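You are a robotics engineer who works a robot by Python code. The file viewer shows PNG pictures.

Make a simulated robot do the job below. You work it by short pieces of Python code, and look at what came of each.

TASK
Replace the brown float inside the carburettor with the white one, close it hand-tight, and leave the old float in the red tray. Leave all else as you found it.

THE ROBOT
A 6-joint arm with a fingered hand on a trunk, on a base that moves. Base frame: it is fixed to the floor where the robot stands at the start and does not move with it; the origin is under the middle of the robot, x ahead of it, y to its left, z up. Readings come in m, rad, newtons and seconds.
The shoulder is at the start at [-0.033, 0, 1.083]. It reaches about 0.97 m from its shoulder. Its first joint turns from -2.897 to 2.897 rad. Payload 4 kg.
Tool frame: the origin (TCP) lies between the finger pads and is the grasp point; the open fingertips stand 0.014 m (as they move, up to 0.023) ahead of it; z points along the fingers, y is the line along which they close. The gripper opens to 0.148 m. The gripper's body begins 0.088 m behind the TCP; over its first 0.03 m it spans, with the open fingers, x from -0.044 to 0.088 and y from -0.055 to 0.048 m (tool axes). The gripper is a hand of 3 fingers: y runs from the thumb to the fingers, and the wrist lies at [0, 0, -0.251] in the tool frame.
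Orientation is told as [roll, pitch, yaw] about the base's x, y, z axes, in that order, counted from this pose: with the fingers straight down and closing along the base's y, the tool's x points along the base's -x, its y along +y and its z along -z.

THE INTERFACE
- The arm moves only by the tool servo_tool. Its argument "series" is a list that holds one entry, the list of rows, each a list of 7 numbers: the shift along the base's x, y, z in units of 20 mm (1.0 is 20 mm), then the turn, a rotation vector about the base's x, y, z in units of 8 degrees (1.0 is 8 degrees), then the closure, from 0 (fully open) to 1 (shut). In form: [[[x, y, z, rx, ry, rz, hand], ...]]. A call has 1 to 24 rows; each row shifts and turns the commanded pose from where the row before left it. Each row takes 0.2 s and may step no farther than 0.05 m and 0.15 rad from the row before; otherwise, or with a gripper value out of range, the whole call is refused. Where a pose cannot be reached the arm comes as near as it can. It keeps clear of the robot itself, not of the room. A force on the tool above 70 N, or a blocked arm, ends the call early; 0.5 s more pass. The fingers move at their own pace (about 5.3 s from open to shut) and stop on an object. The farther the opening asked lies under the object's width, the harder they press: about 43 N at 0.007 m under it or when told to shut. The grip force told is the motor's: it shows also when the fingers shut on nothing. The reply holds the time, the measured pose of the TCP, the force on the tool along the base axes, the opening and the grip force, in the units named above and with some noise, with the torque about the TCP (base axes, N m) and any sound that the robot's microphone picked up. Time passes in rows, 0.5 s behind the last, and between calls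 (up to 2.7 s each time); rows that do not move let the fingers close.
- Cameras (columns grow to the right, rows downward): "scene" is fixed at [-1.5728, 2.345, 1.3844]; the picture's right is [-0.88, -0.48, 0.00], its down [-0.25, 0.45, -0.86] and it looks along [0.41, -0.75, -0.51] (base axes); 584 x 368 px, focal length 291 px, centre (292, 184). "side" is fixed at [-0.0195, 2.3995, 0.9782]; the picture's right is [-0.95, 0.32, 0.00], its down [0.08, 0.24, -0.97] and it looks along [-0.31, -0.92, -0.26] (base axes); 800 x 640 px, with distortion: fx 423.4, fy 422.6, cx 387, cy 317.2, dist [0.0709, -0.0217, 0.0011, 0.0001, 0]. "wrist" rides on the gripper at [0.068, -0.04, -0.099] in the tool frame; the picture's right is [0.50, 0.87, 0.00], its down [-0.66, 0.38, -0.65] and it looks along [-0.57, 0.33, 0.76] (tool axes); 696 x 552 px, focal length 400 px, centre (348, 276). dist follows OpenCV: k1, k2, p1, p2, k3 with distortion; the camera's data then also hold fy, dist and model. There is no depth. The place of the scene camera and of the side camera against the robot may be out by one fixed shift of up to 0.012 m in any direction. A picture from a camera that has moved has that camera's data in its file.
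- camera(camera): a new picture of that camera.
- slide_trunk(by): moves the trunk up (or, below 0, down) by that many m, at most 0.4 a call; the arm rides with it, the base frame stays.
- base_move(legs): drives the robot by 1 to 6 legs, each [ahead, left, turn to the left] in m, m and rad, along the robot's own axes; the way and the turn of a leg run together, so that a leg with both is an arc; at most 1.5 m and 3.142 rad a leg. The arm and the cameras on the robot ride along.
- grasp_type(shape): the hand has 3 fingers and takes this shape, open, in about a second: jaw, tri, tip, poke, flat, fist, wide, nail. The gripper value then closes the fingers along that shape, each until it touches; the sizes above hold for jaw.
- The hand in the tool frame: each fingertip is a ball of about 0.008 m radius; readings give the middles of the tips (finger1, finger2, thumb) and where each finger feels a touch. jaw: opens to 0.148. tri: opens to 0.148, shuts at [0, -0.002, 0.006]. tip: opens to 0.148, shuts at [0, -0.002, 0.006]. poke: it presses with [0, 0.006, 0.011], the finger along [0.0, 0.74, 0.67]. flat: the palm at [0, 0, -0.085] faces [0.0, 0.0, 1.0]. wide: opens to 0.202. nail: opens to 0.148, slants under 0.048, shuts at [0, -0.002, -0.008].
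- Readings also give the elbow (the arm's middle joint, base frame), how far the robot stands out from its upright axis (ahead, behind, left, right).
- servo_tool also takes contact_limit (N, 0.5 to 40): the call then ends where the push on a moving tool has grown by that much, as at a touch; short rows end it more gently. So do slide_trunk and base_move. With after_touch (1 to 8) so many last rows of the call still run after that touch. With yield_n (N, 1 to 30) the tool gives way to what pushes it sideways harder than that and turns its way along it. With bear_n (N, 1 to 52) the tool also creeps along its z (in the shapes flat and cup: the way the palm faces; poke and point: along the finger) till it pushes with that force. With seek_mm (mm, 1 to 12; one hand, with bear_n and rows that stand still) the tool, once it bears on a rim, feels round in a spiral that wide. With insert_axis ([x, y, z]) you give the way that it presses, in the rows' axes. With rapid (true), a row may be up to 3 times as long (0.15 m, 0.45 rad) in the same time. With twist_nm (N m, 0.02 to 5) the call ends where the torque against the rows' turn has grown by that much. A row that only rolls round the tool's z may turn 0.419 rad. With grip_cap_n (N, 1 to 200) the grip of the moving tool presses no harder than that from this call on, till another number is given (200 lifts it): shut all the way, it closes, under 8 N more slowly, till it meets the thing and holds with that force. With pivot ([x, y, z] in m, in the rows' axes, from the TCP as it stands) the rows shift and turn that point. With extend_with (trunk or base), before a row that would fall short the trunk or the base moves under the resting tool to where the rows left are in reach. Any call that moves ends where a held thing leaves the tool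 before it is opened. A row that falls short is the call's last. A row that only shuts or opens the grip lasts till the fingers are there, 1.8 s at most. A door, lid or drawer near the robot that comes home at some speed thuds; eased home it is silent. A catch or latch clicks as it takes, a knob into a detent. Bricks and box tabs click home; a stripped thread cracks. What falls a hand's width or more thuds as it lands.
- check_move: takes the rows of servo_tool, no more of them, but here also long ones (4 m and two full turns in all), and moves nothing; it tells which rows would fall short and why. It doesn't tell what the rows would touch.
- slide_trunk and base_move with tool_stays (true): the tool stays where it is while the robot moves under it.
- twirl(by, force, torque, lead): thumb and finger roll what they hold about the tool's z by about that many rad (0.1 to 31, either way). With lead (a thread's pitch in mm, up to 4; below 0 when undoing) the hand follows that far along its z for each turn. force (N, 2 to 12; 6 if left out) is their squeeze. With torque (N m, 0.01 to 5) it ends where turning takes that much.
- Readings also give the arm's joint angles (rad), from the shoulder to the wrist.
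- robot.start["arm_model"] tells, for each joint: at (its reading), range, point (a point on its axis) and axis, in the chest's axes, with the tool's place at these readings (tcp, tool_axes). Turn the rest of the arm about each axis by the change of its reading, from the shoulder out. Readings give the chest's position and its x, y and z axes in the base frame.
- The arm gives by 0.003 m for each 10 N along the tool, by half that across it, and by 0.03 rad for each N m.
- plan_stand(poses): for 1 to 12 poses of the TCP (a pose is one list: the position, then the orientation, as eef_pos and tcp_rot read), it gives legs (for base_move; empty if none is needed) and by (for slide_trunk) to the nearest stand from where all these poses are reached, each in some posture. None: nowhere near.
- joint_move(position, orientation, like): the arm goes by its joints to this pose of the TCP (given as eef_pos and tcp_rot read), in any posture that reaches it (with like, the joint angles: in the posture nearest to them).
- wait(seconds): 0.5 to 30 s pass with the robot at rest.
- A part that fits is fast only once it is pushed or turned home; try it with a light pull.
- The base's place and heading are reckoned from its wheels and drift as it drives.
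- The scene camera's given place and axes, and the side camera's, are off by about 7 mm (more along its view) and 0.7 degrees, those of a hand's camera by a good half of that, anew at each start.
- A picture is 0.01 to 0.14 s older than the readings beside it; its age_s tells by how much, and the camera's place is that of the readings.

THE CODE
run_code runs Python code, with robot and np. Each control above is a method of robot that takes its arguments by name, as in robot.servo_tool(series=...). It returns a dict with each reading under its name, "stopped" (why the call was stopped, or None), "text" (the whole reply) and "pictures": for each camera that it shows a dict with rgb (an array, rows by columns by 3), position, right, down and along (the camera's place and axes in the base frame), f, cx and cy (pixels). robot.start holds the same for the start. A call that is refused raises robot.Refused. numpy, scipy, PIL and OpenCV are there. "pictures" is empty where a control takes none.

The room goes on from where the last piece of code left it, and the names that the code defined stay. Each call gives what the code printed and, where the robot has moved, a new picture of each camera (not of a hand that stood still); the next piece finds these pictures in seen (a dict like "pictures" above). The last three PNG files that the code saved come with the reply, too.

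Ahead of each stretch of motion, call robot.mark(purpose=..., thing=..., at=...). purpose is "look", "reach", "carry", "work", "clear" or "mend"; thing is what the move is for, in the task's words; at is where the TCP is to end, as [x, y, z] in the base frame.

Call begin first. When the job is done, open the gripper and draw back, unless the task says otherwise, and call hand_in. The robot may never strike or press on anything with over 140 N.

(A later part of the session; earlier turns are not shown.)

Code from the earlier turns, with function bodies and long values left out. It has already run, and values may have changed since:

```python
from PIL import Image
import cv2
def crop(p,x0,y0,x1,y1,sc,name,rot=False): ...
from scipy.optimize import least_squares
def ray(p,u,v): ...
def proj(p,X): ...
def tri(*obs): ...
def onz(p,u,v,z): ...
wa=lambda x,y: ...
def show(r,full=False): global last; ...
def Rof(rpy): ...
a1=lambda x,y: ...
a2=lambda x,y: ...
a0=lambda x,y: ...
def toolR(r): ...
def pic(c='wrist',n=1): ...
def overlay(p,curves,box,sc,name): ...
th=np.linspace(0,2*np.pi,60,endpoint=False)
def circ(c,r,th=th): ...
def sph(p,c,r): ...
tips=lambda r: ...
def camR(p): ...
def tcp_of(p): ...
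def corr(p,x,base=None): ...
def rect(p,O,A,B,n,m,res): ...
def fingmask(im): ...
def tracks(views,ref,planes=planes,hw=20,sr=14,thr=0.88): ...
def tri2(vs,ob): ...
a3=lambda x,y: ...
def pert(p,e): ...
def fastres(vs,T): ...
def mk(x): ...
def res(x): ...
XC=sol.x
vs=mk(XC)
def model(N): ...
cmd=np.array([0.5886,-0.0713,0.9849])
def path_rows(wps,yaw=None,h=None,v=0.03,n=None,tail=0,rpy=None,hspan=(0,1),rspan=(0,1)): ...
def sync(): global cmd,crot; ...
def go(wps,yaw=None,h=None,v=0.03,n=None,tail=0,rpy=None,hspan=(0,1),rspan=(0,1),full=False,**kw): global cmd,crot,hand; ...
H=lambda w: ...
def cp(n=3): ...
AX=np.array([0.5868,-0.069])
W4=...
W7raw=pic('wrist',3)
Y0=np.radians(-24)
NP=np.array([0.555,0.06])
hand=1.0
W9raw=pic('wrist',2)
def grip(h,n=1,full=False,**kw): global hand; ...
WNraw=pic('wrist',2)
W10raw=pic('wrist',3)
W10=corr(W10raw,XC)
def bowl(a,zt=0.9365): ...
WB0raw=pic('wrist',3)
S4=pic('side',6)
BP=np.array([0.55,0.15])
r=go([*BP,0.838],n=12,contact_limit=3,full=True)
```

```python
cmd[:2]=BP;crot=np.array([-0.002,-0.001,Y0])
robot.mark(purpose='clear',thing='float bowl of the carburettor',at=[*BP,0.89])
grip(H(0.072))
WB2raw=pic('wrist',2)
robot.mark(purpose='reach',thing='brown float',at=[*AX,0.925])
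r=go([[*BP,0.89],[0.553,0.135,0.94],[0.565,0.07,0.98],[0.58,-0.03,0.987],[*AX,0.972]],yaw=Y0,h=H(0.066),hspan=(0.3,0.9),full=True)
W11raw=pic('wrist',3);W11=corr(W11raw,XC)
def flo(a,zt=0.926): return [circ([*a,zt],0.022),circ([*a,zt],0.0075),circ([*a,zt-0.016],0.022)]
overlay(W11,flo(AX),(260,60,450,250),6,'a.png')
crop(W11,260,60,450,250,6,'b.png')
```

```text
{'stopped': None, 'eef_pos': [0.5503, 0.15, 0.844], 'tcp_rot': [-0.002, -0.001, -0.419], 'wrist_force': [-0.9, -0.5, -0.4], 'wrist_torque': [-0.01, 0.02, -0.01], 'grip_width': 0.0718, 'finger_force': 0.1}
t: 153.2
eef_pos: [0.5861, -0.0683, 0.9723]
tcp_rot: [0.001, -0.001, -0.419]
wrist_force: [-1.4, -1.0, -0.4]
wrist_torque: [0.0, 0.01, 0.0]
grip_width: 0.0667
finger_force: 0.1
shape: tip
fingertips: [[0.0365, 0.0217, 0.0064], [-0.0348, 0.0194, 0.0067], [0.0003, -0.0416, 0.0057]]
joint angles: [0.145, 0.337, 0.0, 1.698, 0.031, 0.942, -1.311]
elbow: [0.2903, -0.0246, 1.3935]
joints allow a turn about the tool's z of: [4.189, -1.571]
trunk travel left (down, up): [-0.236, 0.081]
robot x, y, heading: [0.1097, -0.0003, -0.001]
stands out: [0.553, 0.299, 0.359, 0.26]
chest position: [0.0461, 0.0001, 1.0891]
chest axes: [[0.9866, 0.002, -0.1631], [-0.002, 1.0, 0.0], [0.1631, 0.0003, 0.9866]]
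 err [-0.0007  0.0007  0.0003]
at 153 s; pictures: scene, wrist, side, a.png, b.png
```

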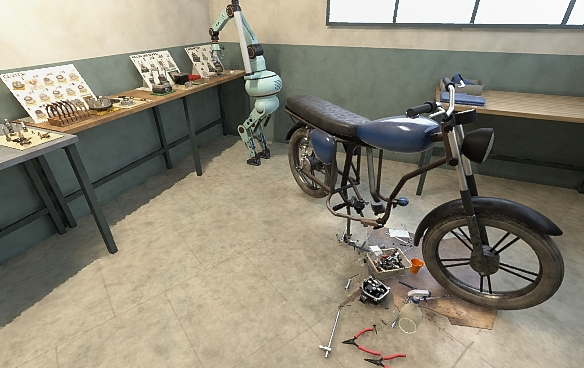

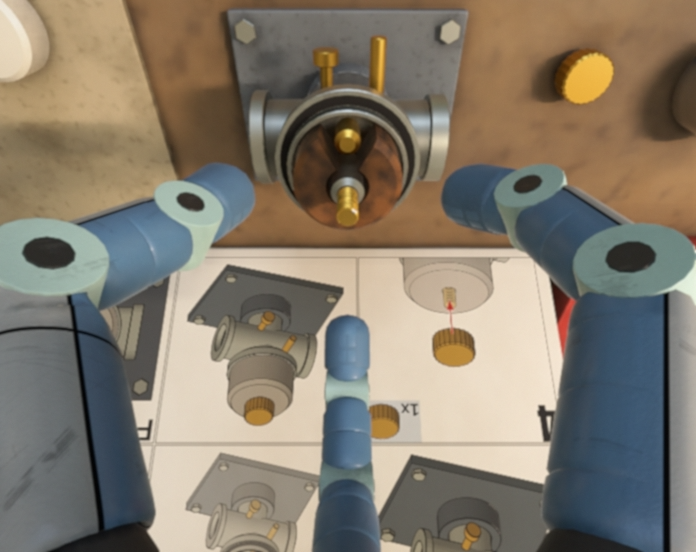

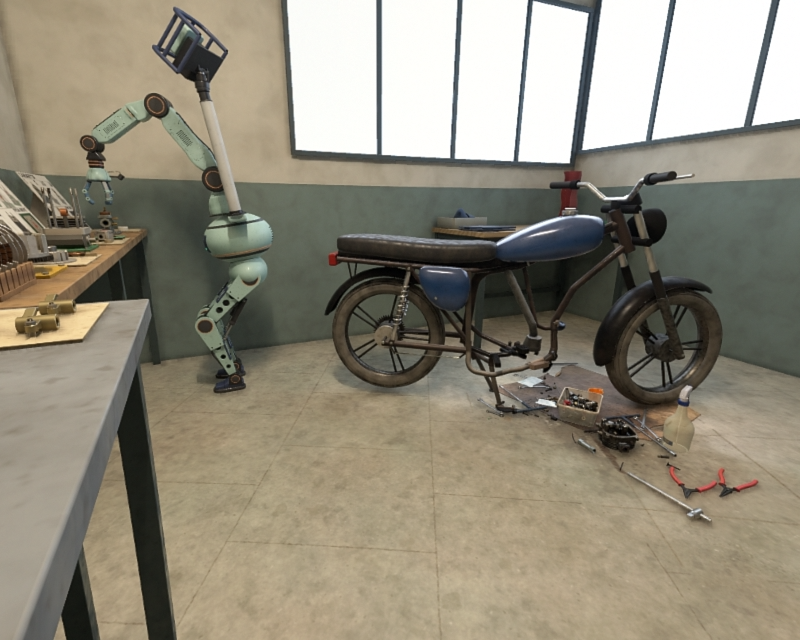

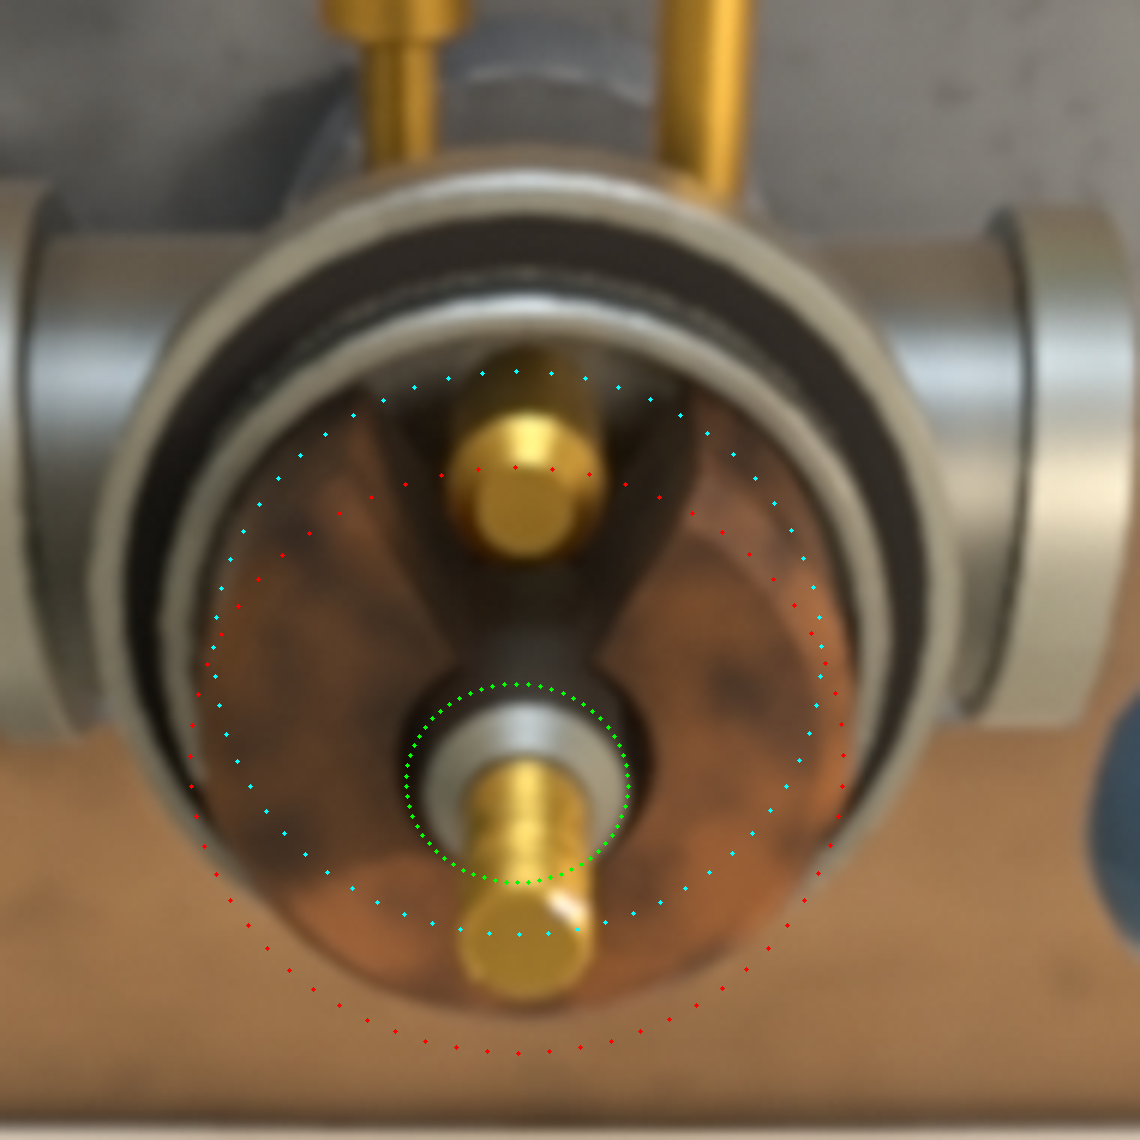

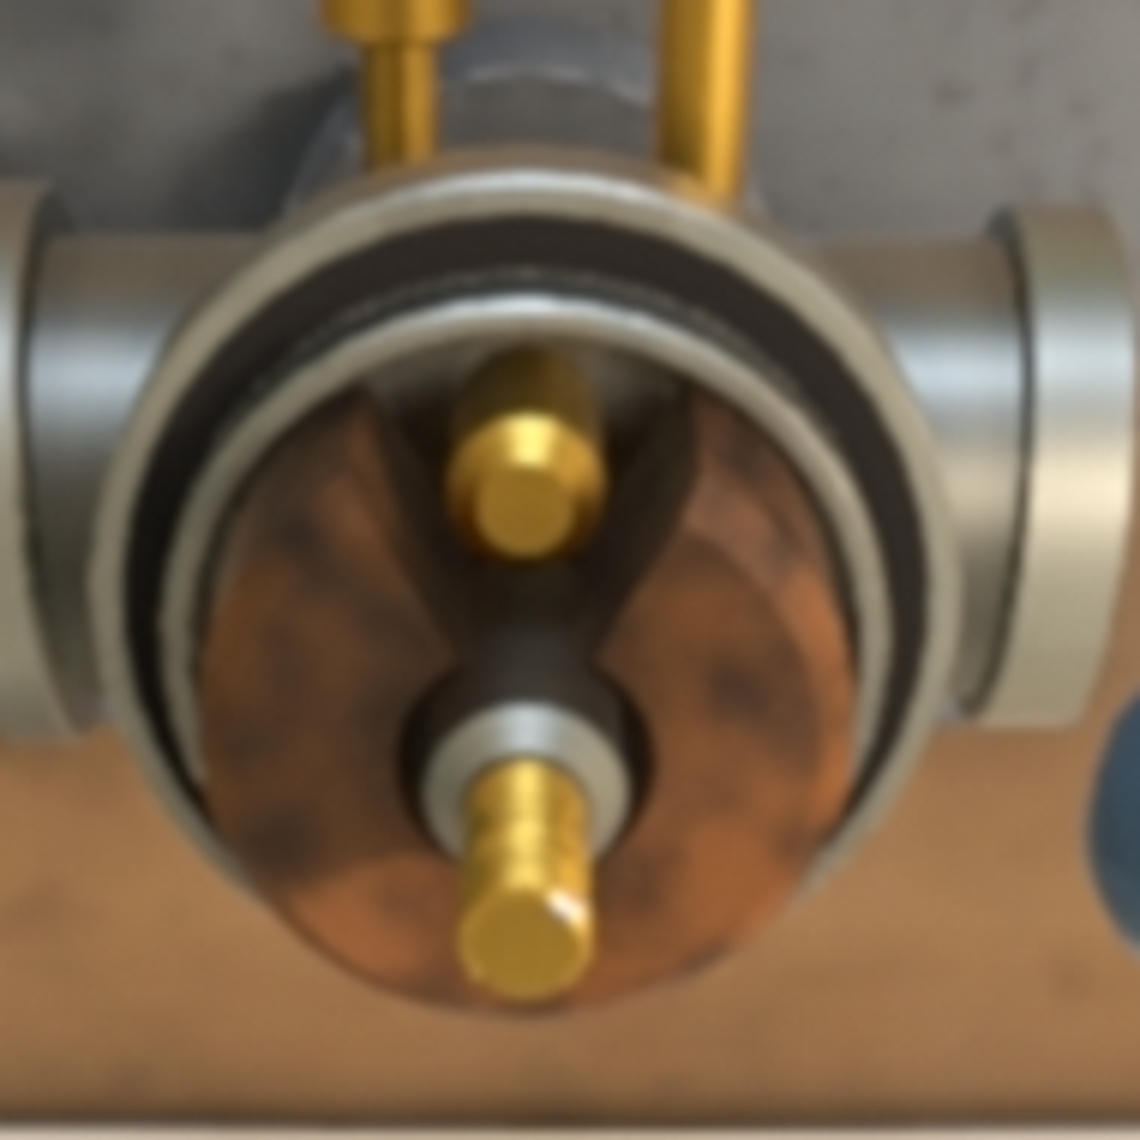

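```python
def fitc(p,uvs,z=None,c=None,r=None):
    def f(x):
        zz=x[2] if z is None else z;cc=x[:2] if c is None else c;rr=x[3] if r is None else r
        return np.r_[[np.linalg.norm(onz(p,*u,zz)[:2]-cc)-rr for u in uvs],1e-4*(x-x0)]
    z0=z if z is not None else p['position'][2]-0.13
    x0=np.r_[np.mean([onz(p,*u,z0) for u in uvs],0),0.02]
    s=least_squares(f,x0,x_scale=0.001,xtol=1e-14,ftol=1e-14,gtol=1e-14);x=s.x
    return np.r_[x[:2] if c is None else c,x[2] if z is None else z,x[3] if r is None else r],float(np.abs(s.fun).max().round(5))
b=lambda *L:[(260+x/6,60+y/6) for x,y in L]
g,e=fitc(W11,b((528,213),(125,580),(929,580),(250,322),(800,315),(190,805),(868,790)),z=0.9055);print('gasket',g,e)
print('lip inner',fitc(W11,b((528,328),(195,650),(860,650),(350,385),(700,380),(250,480),(805,480)),c=g[:2]))
print('lip outer',fitc(W11,b((528,293),(162,630),(891,630),(300,370),(750,368),(200,795),(855,790)),c=g[:2]))
print('float edge',fitc(W11,b((528,1020),(200,720),(858,720),(290,925),(760,930),(700,975),(360,978),(698,478)),c=g[:2]))
print('float hole',fitc(W11,b((398,760),(657,760),(455,665),(597,662),(420,820),(637,820)),c=g[:2]))
print('float top',fitc(W11,b((675,525),(770,600),(822,720)),c=g[:2]))
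print('post',fitc(W11,b((420,785),(633,785),(528,698),(450,725),(605,725)),c=g[:2]))
print('stud',fitc(W11,b((458,940),(594,940),(526,1001),(526,882)),c=g[:2]))
for q in b((455,665),(597,662),(675,525),(385,540),(525,510)):
    d=onz(W11,*q,0.922)[:2]-g[:2];print(np.degrees(np.arctan2(d[1],d[0]))%360,np.linalg.norm(d))
print([onz(W11,*q,0.834) for q in ((245,31),(450,32))])
```

```text
gasket [ 0.5857 -0.0685  0.9055  0.0295] 0.00019
lip inner (array([ 0.5857, -0.0685,  0.9111,  0.0237]), 0.00041)
lip outer (array([ 0.5857, -0.0685,  0.9112,  0.0262]), 0.0002)
float edge (array([ 0.5857, -0.0685,  0.9231,  0.0221]), 0.00042)
float hole (array([ 0.5857, -0.0685,  0.9248,  0.0087]), 0.0002)
float top (array([ 0.5857, -0.0685,  0.927 ,  0.02  ]), 7e-05)
post (array([ 0.5857, -0.0685,  0.9291,  0.0071]), 0.00014)
stud (array([ 0.5857, -0.0685,  0.947 ,  0.0042]), 9e-05)
225.18106648015112 0.007497124460440512
147.60816476579976 0.007676600591835689
154.21120531932038 0.018250975436232244
217.9685918055178 0.017129770560048222
186.09080058232513 0.016520569427866272
[array([ 0.5519, -0.1249,  0.834 ]), array([ 0.5415, -0.0204,  0.834 ])]
at 153 s; pictures: none, as the robot has not moved
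```

```python
AX=np.array([0.5866,-0.0688])
r=go([*AX,0.9255],yaw=Y0,h=H(0.056),v=0.012)
r=grip(1.0,2,full=True,grip_cap_n=8)
WF0raw=pic('wrist',3);print(tcp_of(WF0raw))
if 0.033<r['grip_width']<0.048:
    robot.mark(purpose='carry',thing='brown float',at=[0.715,0.18,0.85])
    r=go([*AX,0.988],yaw=Y0,v=0.008,contact_limit=8,full=True)
WF1raw=pic('wrist',3)
crop(WF0raw,180,120,520,400,3,'a.png')
A9=corr(W9raw,XC);AB=corr(WB2raw,XC);A7=corr(W7raw,XC)
crop(WB2raw,200,360,540,552,4,'b.png')
print('rim near right',tri((vs[0],*wa(355,632)),(AB,249,447),(A9,430,446)))
print('rim near left',tri((vs[0],*wa(135,562)),(AB,501,446),(A9,675,448)))
```

```text
{'stopped': None, 'eef_pos': [0.586, -0.068, 0.9219], 'tcp_rot': [-0.001, -0.001, -0.419], 'wrist_force': [0.9, 0.2, 1.1], 'wrist_torque': [-0.04, -0.02, 0.02], 'grip_width': 0.0557, 'finger_force': 0.1}
 err [-0.0006  0.0008 -0.0036]
t: 156.2
eef_pos: [0.5869, -0.0682, 0.9223]
tcp_rot: [-0.001, -0.001, -0.419]
wrist_force: [-0.1, -1.5, 1.4]
mean force: [-0.13, -0.76, 0.11]
wrist_torque: [-0.03, 0.03, -0.02]
grip_width: 0.04
finger_force: 8.3
shape: tip
fingertips: [[0.0254, 0.0153, 0.0044], [-0.0233, 0.0131, 0.0054], [0.0001, -0.0285, 0.0057]]
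touch: [[0.0215, 0.0111, 0.006], [-0.0181, 0.0111, 0.0061], [0.0005, -0.0229, 0.0058]]
joint angles: [0.14, 0.408, 0.0, 1.74, 0.03, 0.831, -1.307]
elbow: [0.3092, -0.0269, 1.3746]
joints allow a turn about the tool's z of: [4.189, -1.571]
trunk travel left (down, up): [-0.236, 0.081]
robot x, y, heading: [0.1097, -0.0003, -0.001]
stands out: [0.545, 0.299, 0.359, 0.26]
chest position: [0.046, -0.0001, 1.0891]
chest axes: [[0.9866, 0.002, -0.163], [-0.002, 1.0, 0.0001], [0.163, 0.0002, 0.9866]]
(array([ 0.587 , -0.0693,  0.9223]), array([ 0.0003, -0.0004, -0.4202]))
t: 159.3
eef_pos: [0.5855, -0.0694, 0.9867]
tcp_rot: [0.001, -0.001, -0.419]
wrist_force: [0.1, -0.6, 0.6]
wrist_torque: [0.01, 0.03, 0.02]
grip_width: 0.0399
finger_force: 5.6
shape: tip
fingertips: [[0.0259, 0.0144, 0.0054], [-0.0227, 0.0139, 0.0051], [0.0001, -0.0285, 0.0057]]
touch: [[0.0221, 0.0109, 0.0056], [-0.0164, 0.0116, 0.0051], [0.0009, -0.0225, 0.006]]
joint angles: [0.145, 0.314, 0.0, 1.686, 0.03, 0.977, -1.307]
elbow: [0.2795, -0.0226, 1.4011]
joints allow a turn about the tool's z of: [4.189, -1.571]
trunk travel left (down, up): [-0.236, 0.081]
robot x, y, heading: [0.1097, -0.0003, -0.001]
stands out: [0.543, 0.299, 0.359, 0.26]
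chest position: [0.046, 0.0001, 1.0891]
chest axes: [[0.9866, 0.002, -0.163], [-0.002, 1.0, 0.0], [0.163, 0.0003, 0.9866]]
 err [-0.0011 -0.0006 -0.0013]
rim near right (array([0.6691, 0.1133, 0.8473]), [array([0.2, 1.3]), array([-1.8, -2. ]), array([ 0.2, -1.8])])
rim near left (array([0.6597, 0.2401, 0.8463]), [array([1.1, 0.6]), array([-2.6,  1.5]), array([-2. , -2.9])])
at 159 s; pictures: scene, wrist, side, a.png, b.png
```

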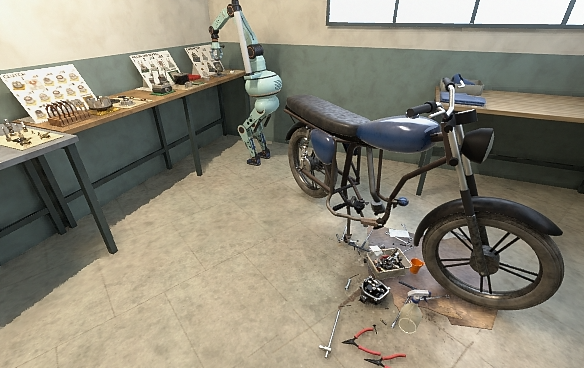

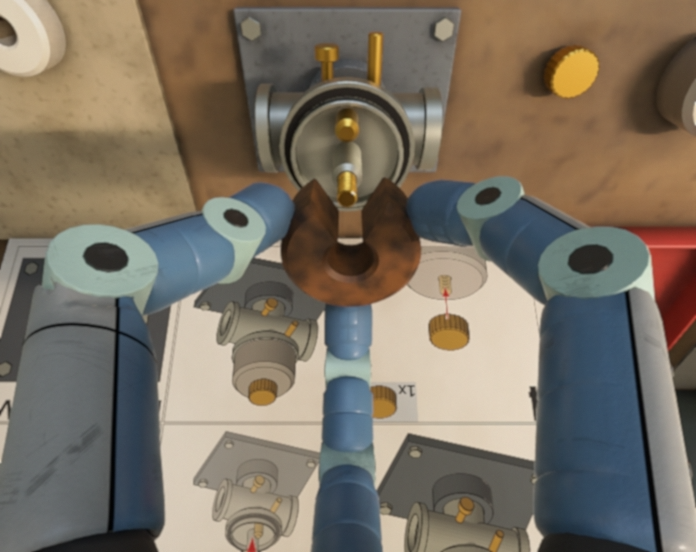

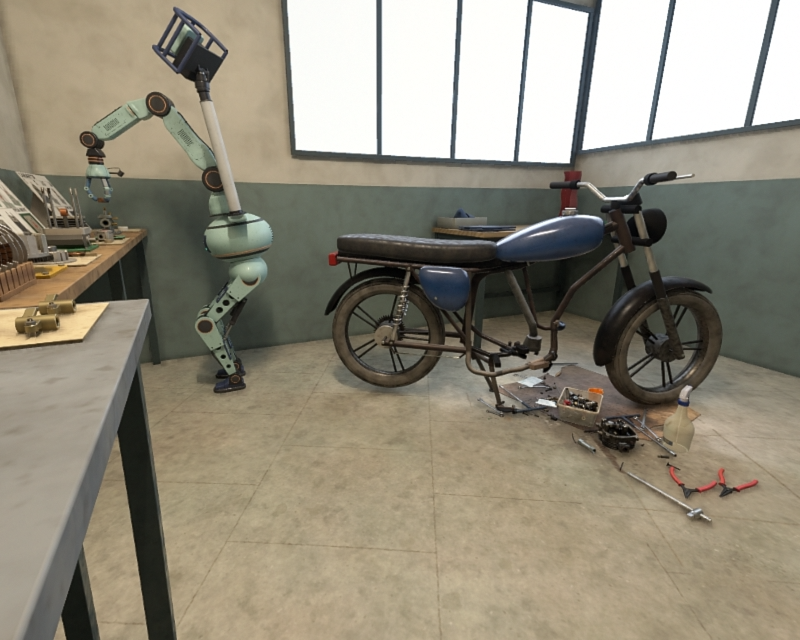

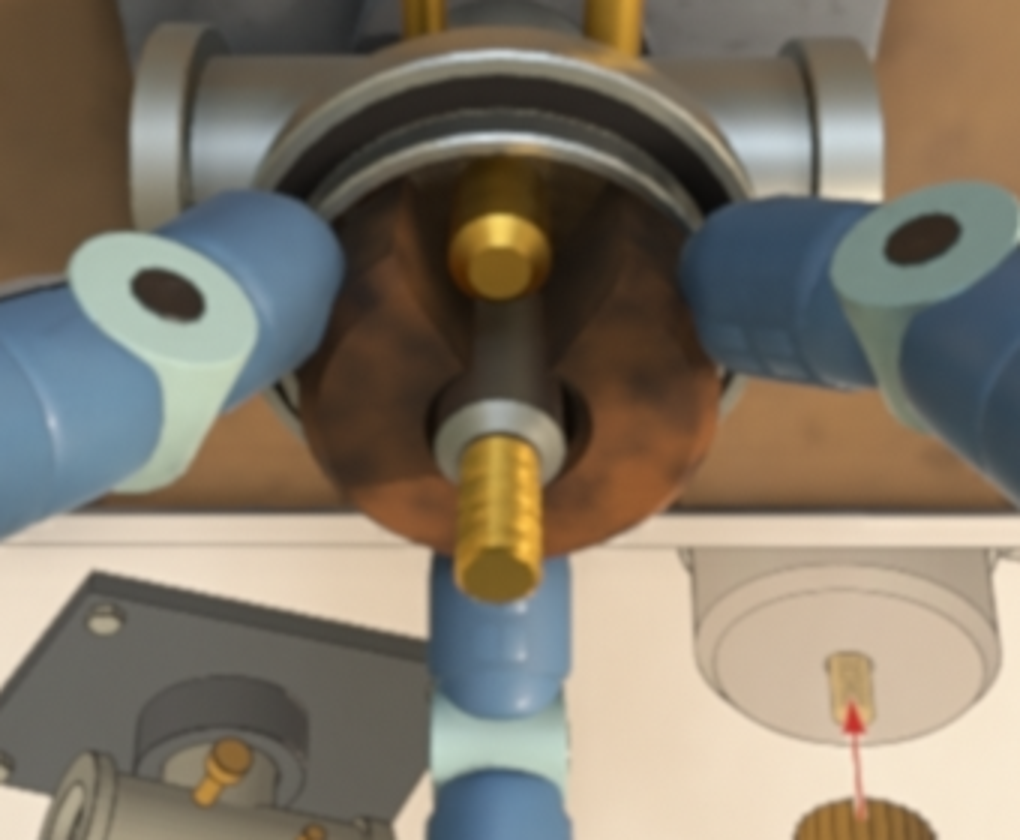

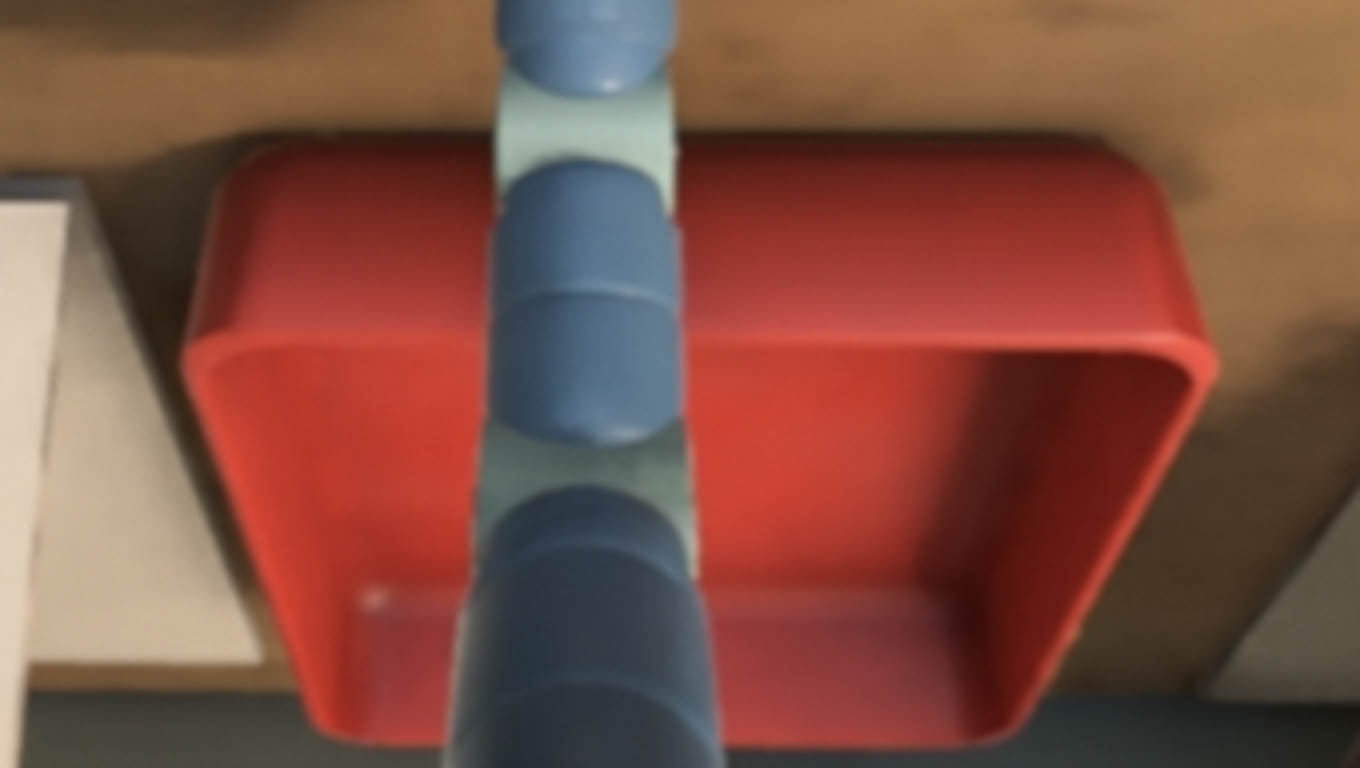

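```python
print([onz(AB,200+x/4,360+y/4,0.847) for x,y in ((320,735),(1020,735))])
TP=np.array([0.72,0.183]);cmd[2]-=0.001
wp=[[0.592,-0.01,0.992],[0.615,0.08,0.992],[0.665,0.16,0.975],[0.708,0.181,0.935],[*TP,0.895],[*TP,0.858]]
c=robot.check_move(series=[path_rows(wp[:-1]+[[*TP,0.836]],yaw=Y0)[0]]);print(c['text'])
if 'every row' in c['text']:
    r=go(wp,yaw=Y0)
    WT0=pic('wrist')
    r=go([*TP,0.836],n=14,contact_limit=2.5,full=True)
```

```text
[array([0.8263, 0.1285, 0.847 ]), array([0.811 , 0.2605, 0.847 ])]
every row is in reach
fingertips at the last pose, as now bent (base frame): [[0.702, 0.207, 0.83], [0.747, 0.187, 0.831], [0.709, 0.158, 0.83]]
{'stopped': None, 'eef_pos': [0.7198, 0.1833, 0.8574], 'tcp_rot': [-0.001, -0.001, -0.419], 'wrist_force': [0.1, 1.0, -0.2], 'wrist_torque': [-0.03, 0.03, -0.01], 'grip_width': 0.041, 'finger_force': 7.4}
 err [-0.0002  0.0003 -0.0006]
t: 166.4
eef_pos: [0.7186, 0.1833, 0.8431]
tcp_rot: [0.001, -0.001, -0.419]
wrist_force: [-0.1, -0.5, -0.1]
wrist_torque: [0.0, 0.02, -0.01]
grip_width: 0.0411
finger_force: 8.5
shape: tip
fingertips: [[0.0252, 0.0149, 0.0053], [-0.0236, 0.0128, 0.0058], [0.0001, -0.0285, 0.0057]]
touch: [[0.0209, 0.0107, 0.0048], [-0.0182, 0.0119, 0.0053], [0.0009, -0.0222, 0.0061]]
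joint angles: [-0.279, 0.92, 0.0, 0.998, -0.052, 1.063, -0.848]
elbow: [0.4105, 0.0902, 1.2304]
joints allow a turn about the tool's z of: [3.84, -2.094]
trunk travel left (down, up): [-0.236, 0.081]
robot x, y, heading: [0.1097, -0.0003, -0.001]
stands out: [0.678, 0.299, 0.359, 0.26]
chest position: [0.046, 0.0001, 1.0891]
chest axes: [[0.9866, 0.002, -0.163], [-0.002, 1.0, 0.0], [0.163, 0.0003, 0.9866]]
stopped in row 12: the force on the tool changed by as much as was asked; the commanded pose now lies on the row's line, as far along as the tool got
sync [0.7198 0.1826 0.8429] [ 0.0008 -0.0006 -0.4188]
at 166 s; pictures: scene, wrist, side
```

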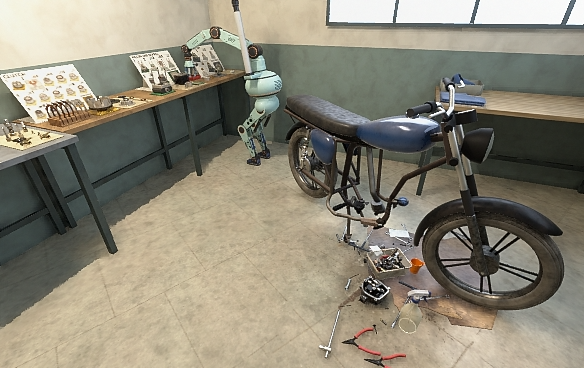

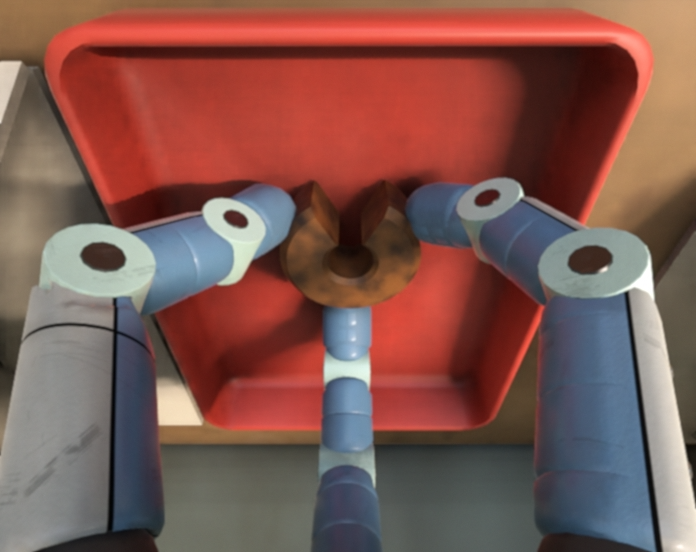

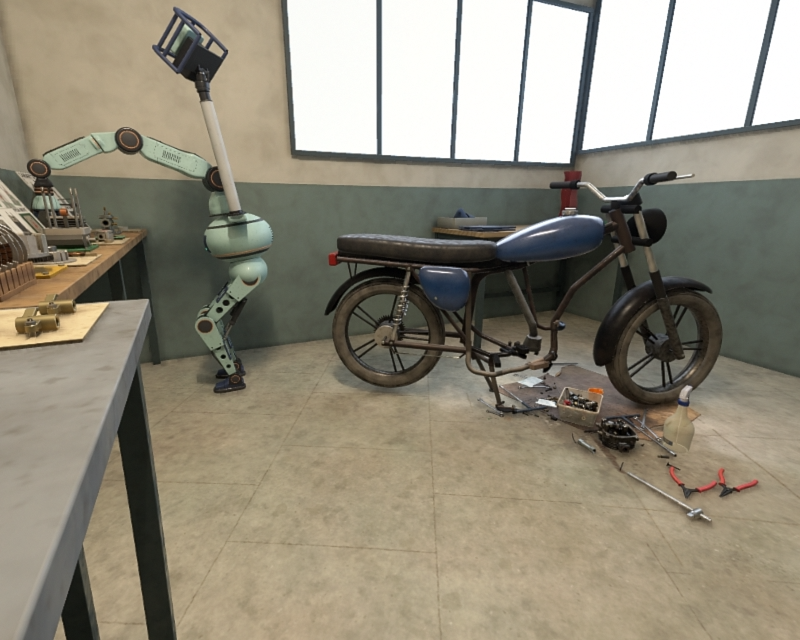

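```python
def top(p,c,z,half=0.035,n=560):
    res=2*half/n   # picture: right = -y, up = +x
    im=rect(p,np.array([c[0]+half,c[1]+half,z]),np.array([0,-1.,0]),np.array([-1.,0,0]),n,n,res);return im,res
def topov(p,c,z,rs=(0.0087,0.02,0.022),ang=None,half=0.035,n=560):
    im,res=top(p,c,z,half,n);im=im.copy()
    for r_ in rs:
        for t in th: cv2.circle(im,(int(round(n/2-r_*np.sin(t)/res)),int(round(n/2-r_*np.cos(t)/res))),1,(255,0,0),-1)
    for a in (ang or []):
        a=np.radians(a);cv2.line(im,(n//2,n//2),(int(n/2-0.03*np.sin(a)/res),int(n/2-0.03*np.cos(a)/res)),(0,255,0),1)
    return im
FW=onz(vs[1],210,232.5,0.846)[:2];print(FW)
Image.fromarray(np.vstack([np.hstack([topov(p,FW,0.846,ang=[275,345]) for p in pp]) for pp in ((vs[1],vs[2]),(vs[3],W4))])).save('a.png')
```

```text
[ 0.5649 -0.2518]
at 166 s; pictures: a.png
```

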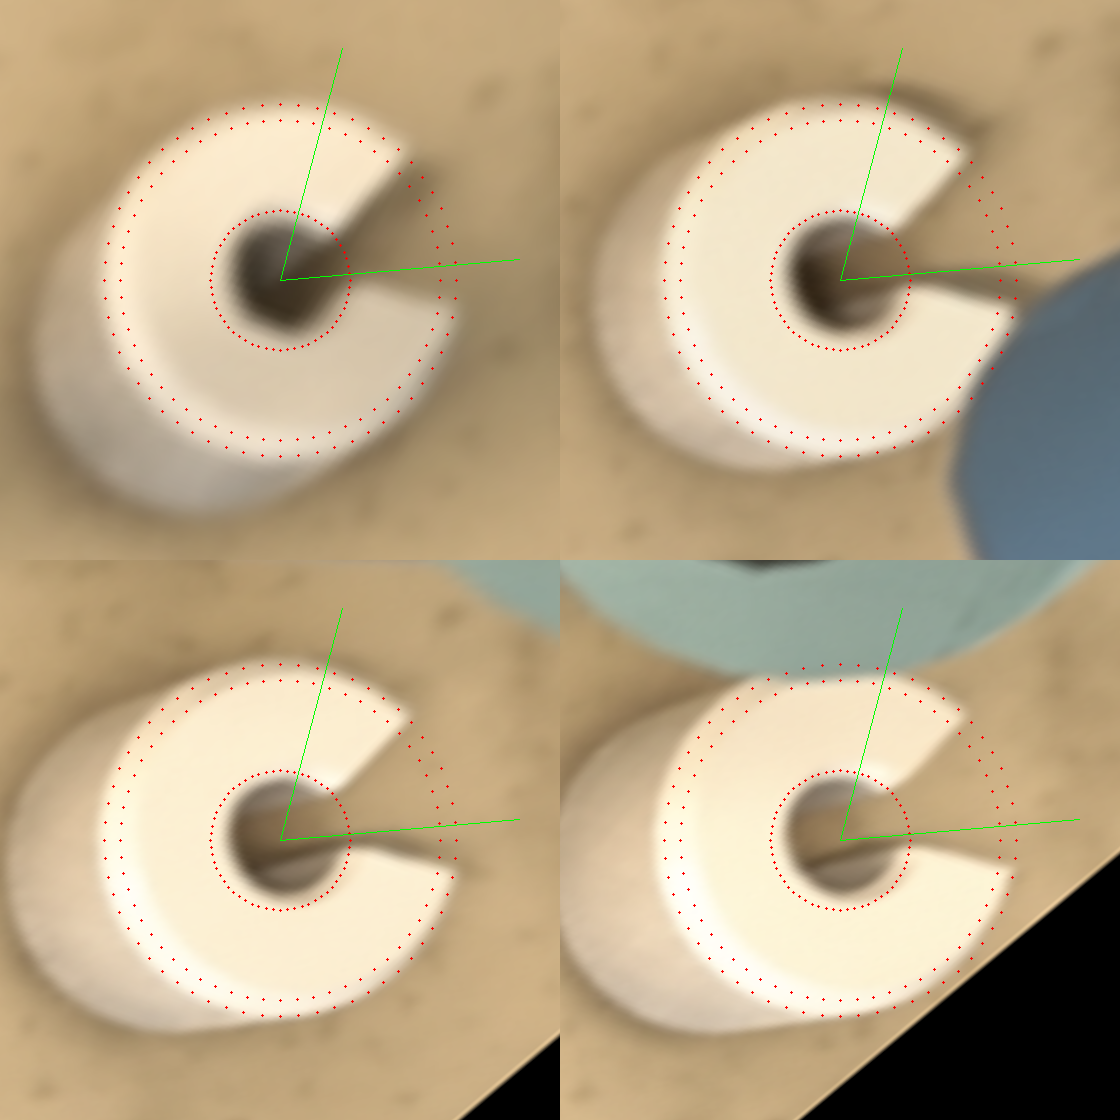

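```python
cmd[:2]=TP;crot=np.array([0,-0.001,Y0]);FW=np.array([0.565,-0.2517]);YF=np.radians(-42)
robot.mark(purpose='clear',thing='brown float',at=[*TP,0.89])
grip(H(0.056))
robot.mark(purpose='reach',thing='white float',at=[*FW,0.845])
r=go([[*TP,0.89],[0.705,0.18,0.935],[0.66,0.155,0.975],[0.60,0.07,0.995],[0.57,-0.07,0.997],[0.565,-0.18,0.98],[0.565,-0.24,0.935],[*FW,0.885]],yaw=YF,h=H(0.06),hspan=(0.5,0.9),full=True)
W12raw=pic('wrist',3);W12=corr(W12raw,XC)
Image.fromarray(topov(W12,FW,0.846,ang=[261,315],n=900)).save('a.png')
```

```text
{'stopped': None, 'eef_pos': [0.7186, 0.1833, 0.8427], 'tcp_rot': [0.001, -0.001, -0.419], 'wrist_force': [-0.2, 0.0, 0.1], 'wrist_torque': [0.03, 0.0, 0.01], 'grip_width': 0.0554, 'finger_force': 0.1}
t: 172.7
eef_pos: [0.5652, -0.2522, 0.8844]
tcp_rot: [0.004, 0.001, -0.732]
wrist_force: [-0.6, -0.1, -0.2]
wrist_torque: [-0.01, 0.0, 0.01]
grip_width: 0.0588
finger_force: 0.0
shape: tip
fingertips: [[0.0332, 0.0196, 0.0069], [-0.033, 0.018, 0.006], [-0.0001, -0.0366, 0.0067]]
joint angles: [0.492, 0.56, 0.0, 1.62, 0.112, 0.819, -1.398]
elbow: [0.3267, -0.107, 1.3442]
joints allow a turn about the tool's z of: [4.363, -1.571]
trunk travel left (down, up): [-0.236, 0.081]
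robot x, y, heading: [0.1097, -0.0003, -0.001]
stands out: [0.528, 0.299, 0.359, 0.314]
chest position: [0.0461, 0.0001, 1.0891]
chest axes: [[0.9866, 0.002, -0.1631], [-0.002, 1.0, 0.0], [0.1631, 0.0003, 0.9866]]
 err [ 0.0002 -0.0005 -0.0006]
at 173 s; pictures: scene, wrist, side, a.png
```

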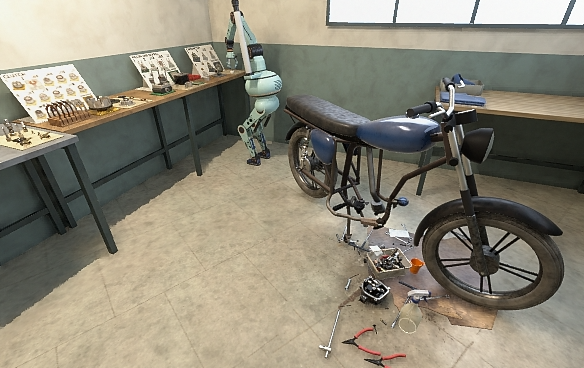

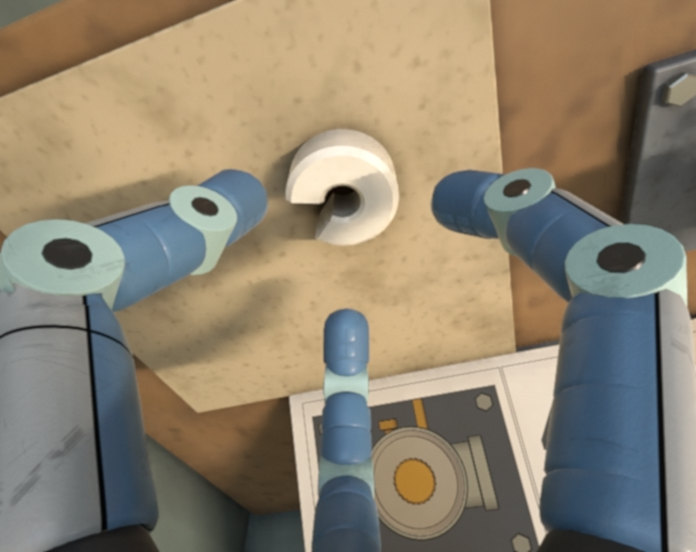

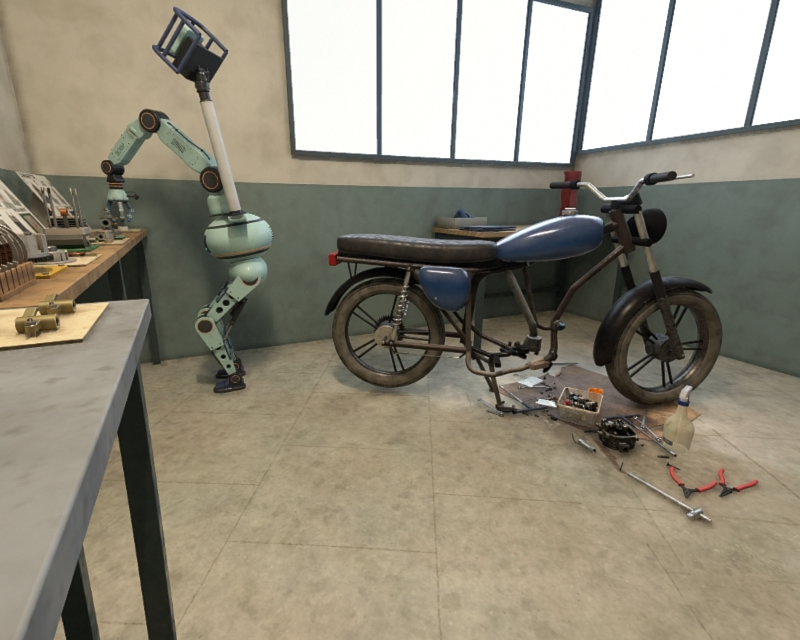

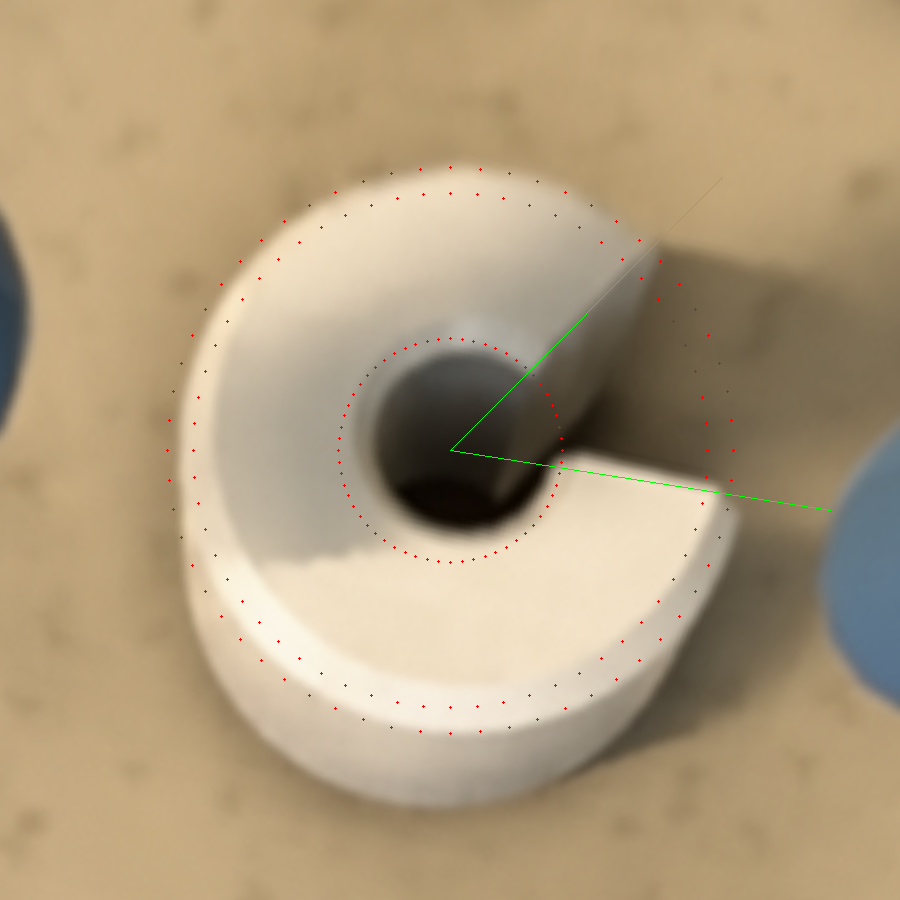

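```python
FW=np.array([0.5658,-0.2523])
r=go([*FW,0.846],yaw=YF,h=H(0.056),v=0.009)
r=grip(1.0,2,full=True,grip_cap_n=8)
WW0raw=pic('wrist',3);print(tcp_of(WW0raw))
YI=np.radians(-144)
wp=[[*FW,0.89],[0.566,-0.24,0.94],[0.572,-0.19,0.98],[0.582,-0.11,0.992],[*AX,0.985]]
c=robot.check_move(series=[path_rows(wp,yaw=YI,rspan=(0.15,1))[0]]);print(c['text'])
if 0.033<r['grip_width']<0.048 and 'every row' in c['text']:
    robot.mark(purpose='carry',thing='white float',at=[*AX,0.925])
    r=go(wp,yaw=YI,rspan=(0.15,1),full=True)
WW1raw=pic('wrist',3);print(tcp_of(WW1raw))
crop(WW0raw,180,120,520,400,3,'a.png');crop(WW1raw,250,60,450,320,5,'b.png')
```

```text
{'stopped': None, 'eef_pos': [0.5656, -0.253, 0.8456], 'tcp_rot': [0.004, 0.001, -0.732], 'wrist_force': [0.1, 0.3, -0.3], 'wrist_torque': [-0.02, 0.05, 0.0], 'grip_width': 0.0556, 'finger_force': 0.1}
 err [-0.0002 -0.0007 -0.0004]
t: 175.9
eef_pos: [0.5656, -0.2529, 0.8458]
tcp_rot: [0.004, 0.001, -0.732]
wrist_force: [-0.4, 0.5, 0.6]
mean force: [-0.29, -0.02, 0.22]
wrist_torque: [0.0, 0.02, 0.05]
grip_width: 0.0409
finger_force: 8.0
shape: tip
fingertips: [[0.0242, 0.0142, 0.005], [-0.0256, 0.0155, 0.0067], [-0.0004, -0.0275, 0.0051]]
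touch: [[0.019, 0.013, 0.0051], [-0.0213, 0.0114, 0.0067], [0.0011, -0.0218, 0.005]]
joint angles: [0.487, 0.627, 0.0, 1.627, 0.119, 0.745, -1.405]
elbow: [0.3432, -0.1176, 1.326]
joints allow a turn about the tool's z of: [4.363, -1.571]
trunk travel left (down, up): [-0.236, 0.081]
robot x, y, heading: [0.1097, -0.0003, -0.001]
stands out: [0.524, 0.299, 0.359, 0.311]
chest position: [0.046, 0.0001, 1.0891]
chest axes: [[0.9866, 0.002, -0.163], [-0.002, 1.0, 0.0], [0.163, 0.0003, 0.9866]]
(array([ 0.5655, -0.2528,  0.8463]), array([ 0.0039, -0.0002, -0.7326]))
every row is in reach
fingertips at the last pose, as now bent (base frame): [[0.614, -0.066, 0.979], [0.575, -0.095, 0.978], [0.57, -0.047, 0.978]]
t: 180.4
eef_pos: [0.5879, -0.0685, 0.9838]
tcp_rot: [0.004, 0.001, -2.514]
wrist_force: [0.1, 0.2, 0.2]
wrist_torque: [0.01, 0.03, -0.02]
grip_width: 0.0405
finger_force: 8.2
shape: tip
fingertips: [[0.0242, 0.0142, 0.005], [-0.0249, 0.0154, 0.0053], [-0.0004, -0.0275, 0.0051]]
touch: [[0.0187, 0.0131, 0.0047], [-0.0204, 0.0107, 0.0047], [0.0013, -0.021, 0.0059]]
joint angles: [0.143, 0.321, 0.0, 1.684, 0.026, 0.972, 0.785]
elbow: [0.2817, -0.0225, 1.3941]
joints allow a turn about the tool's z of: [2.094, -3.665]
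trunk travel left (down, up): [-0.236, 0.081]
robot x, y, heading: [0.1097, -0.0003, -0.001]
stands out: [0.546, 0.299, 0.359, 0.26]
chest position: [0.046, 0.0001, 1.0891]
chest axes: [[0.9866, 0.002, -0.163], [-0.002, 1.0, 0.0], [0.163, 0.0003, 0.9866]]
 err [ 0.0013  0.0003 -0.0012]
(array([ 0.5871, -0.0694,  0.9842]), array([ 0.0022, -0.0012, -2.5104]))
at 180 s; pictures: scene, wrist, side, a.png, b.png
```

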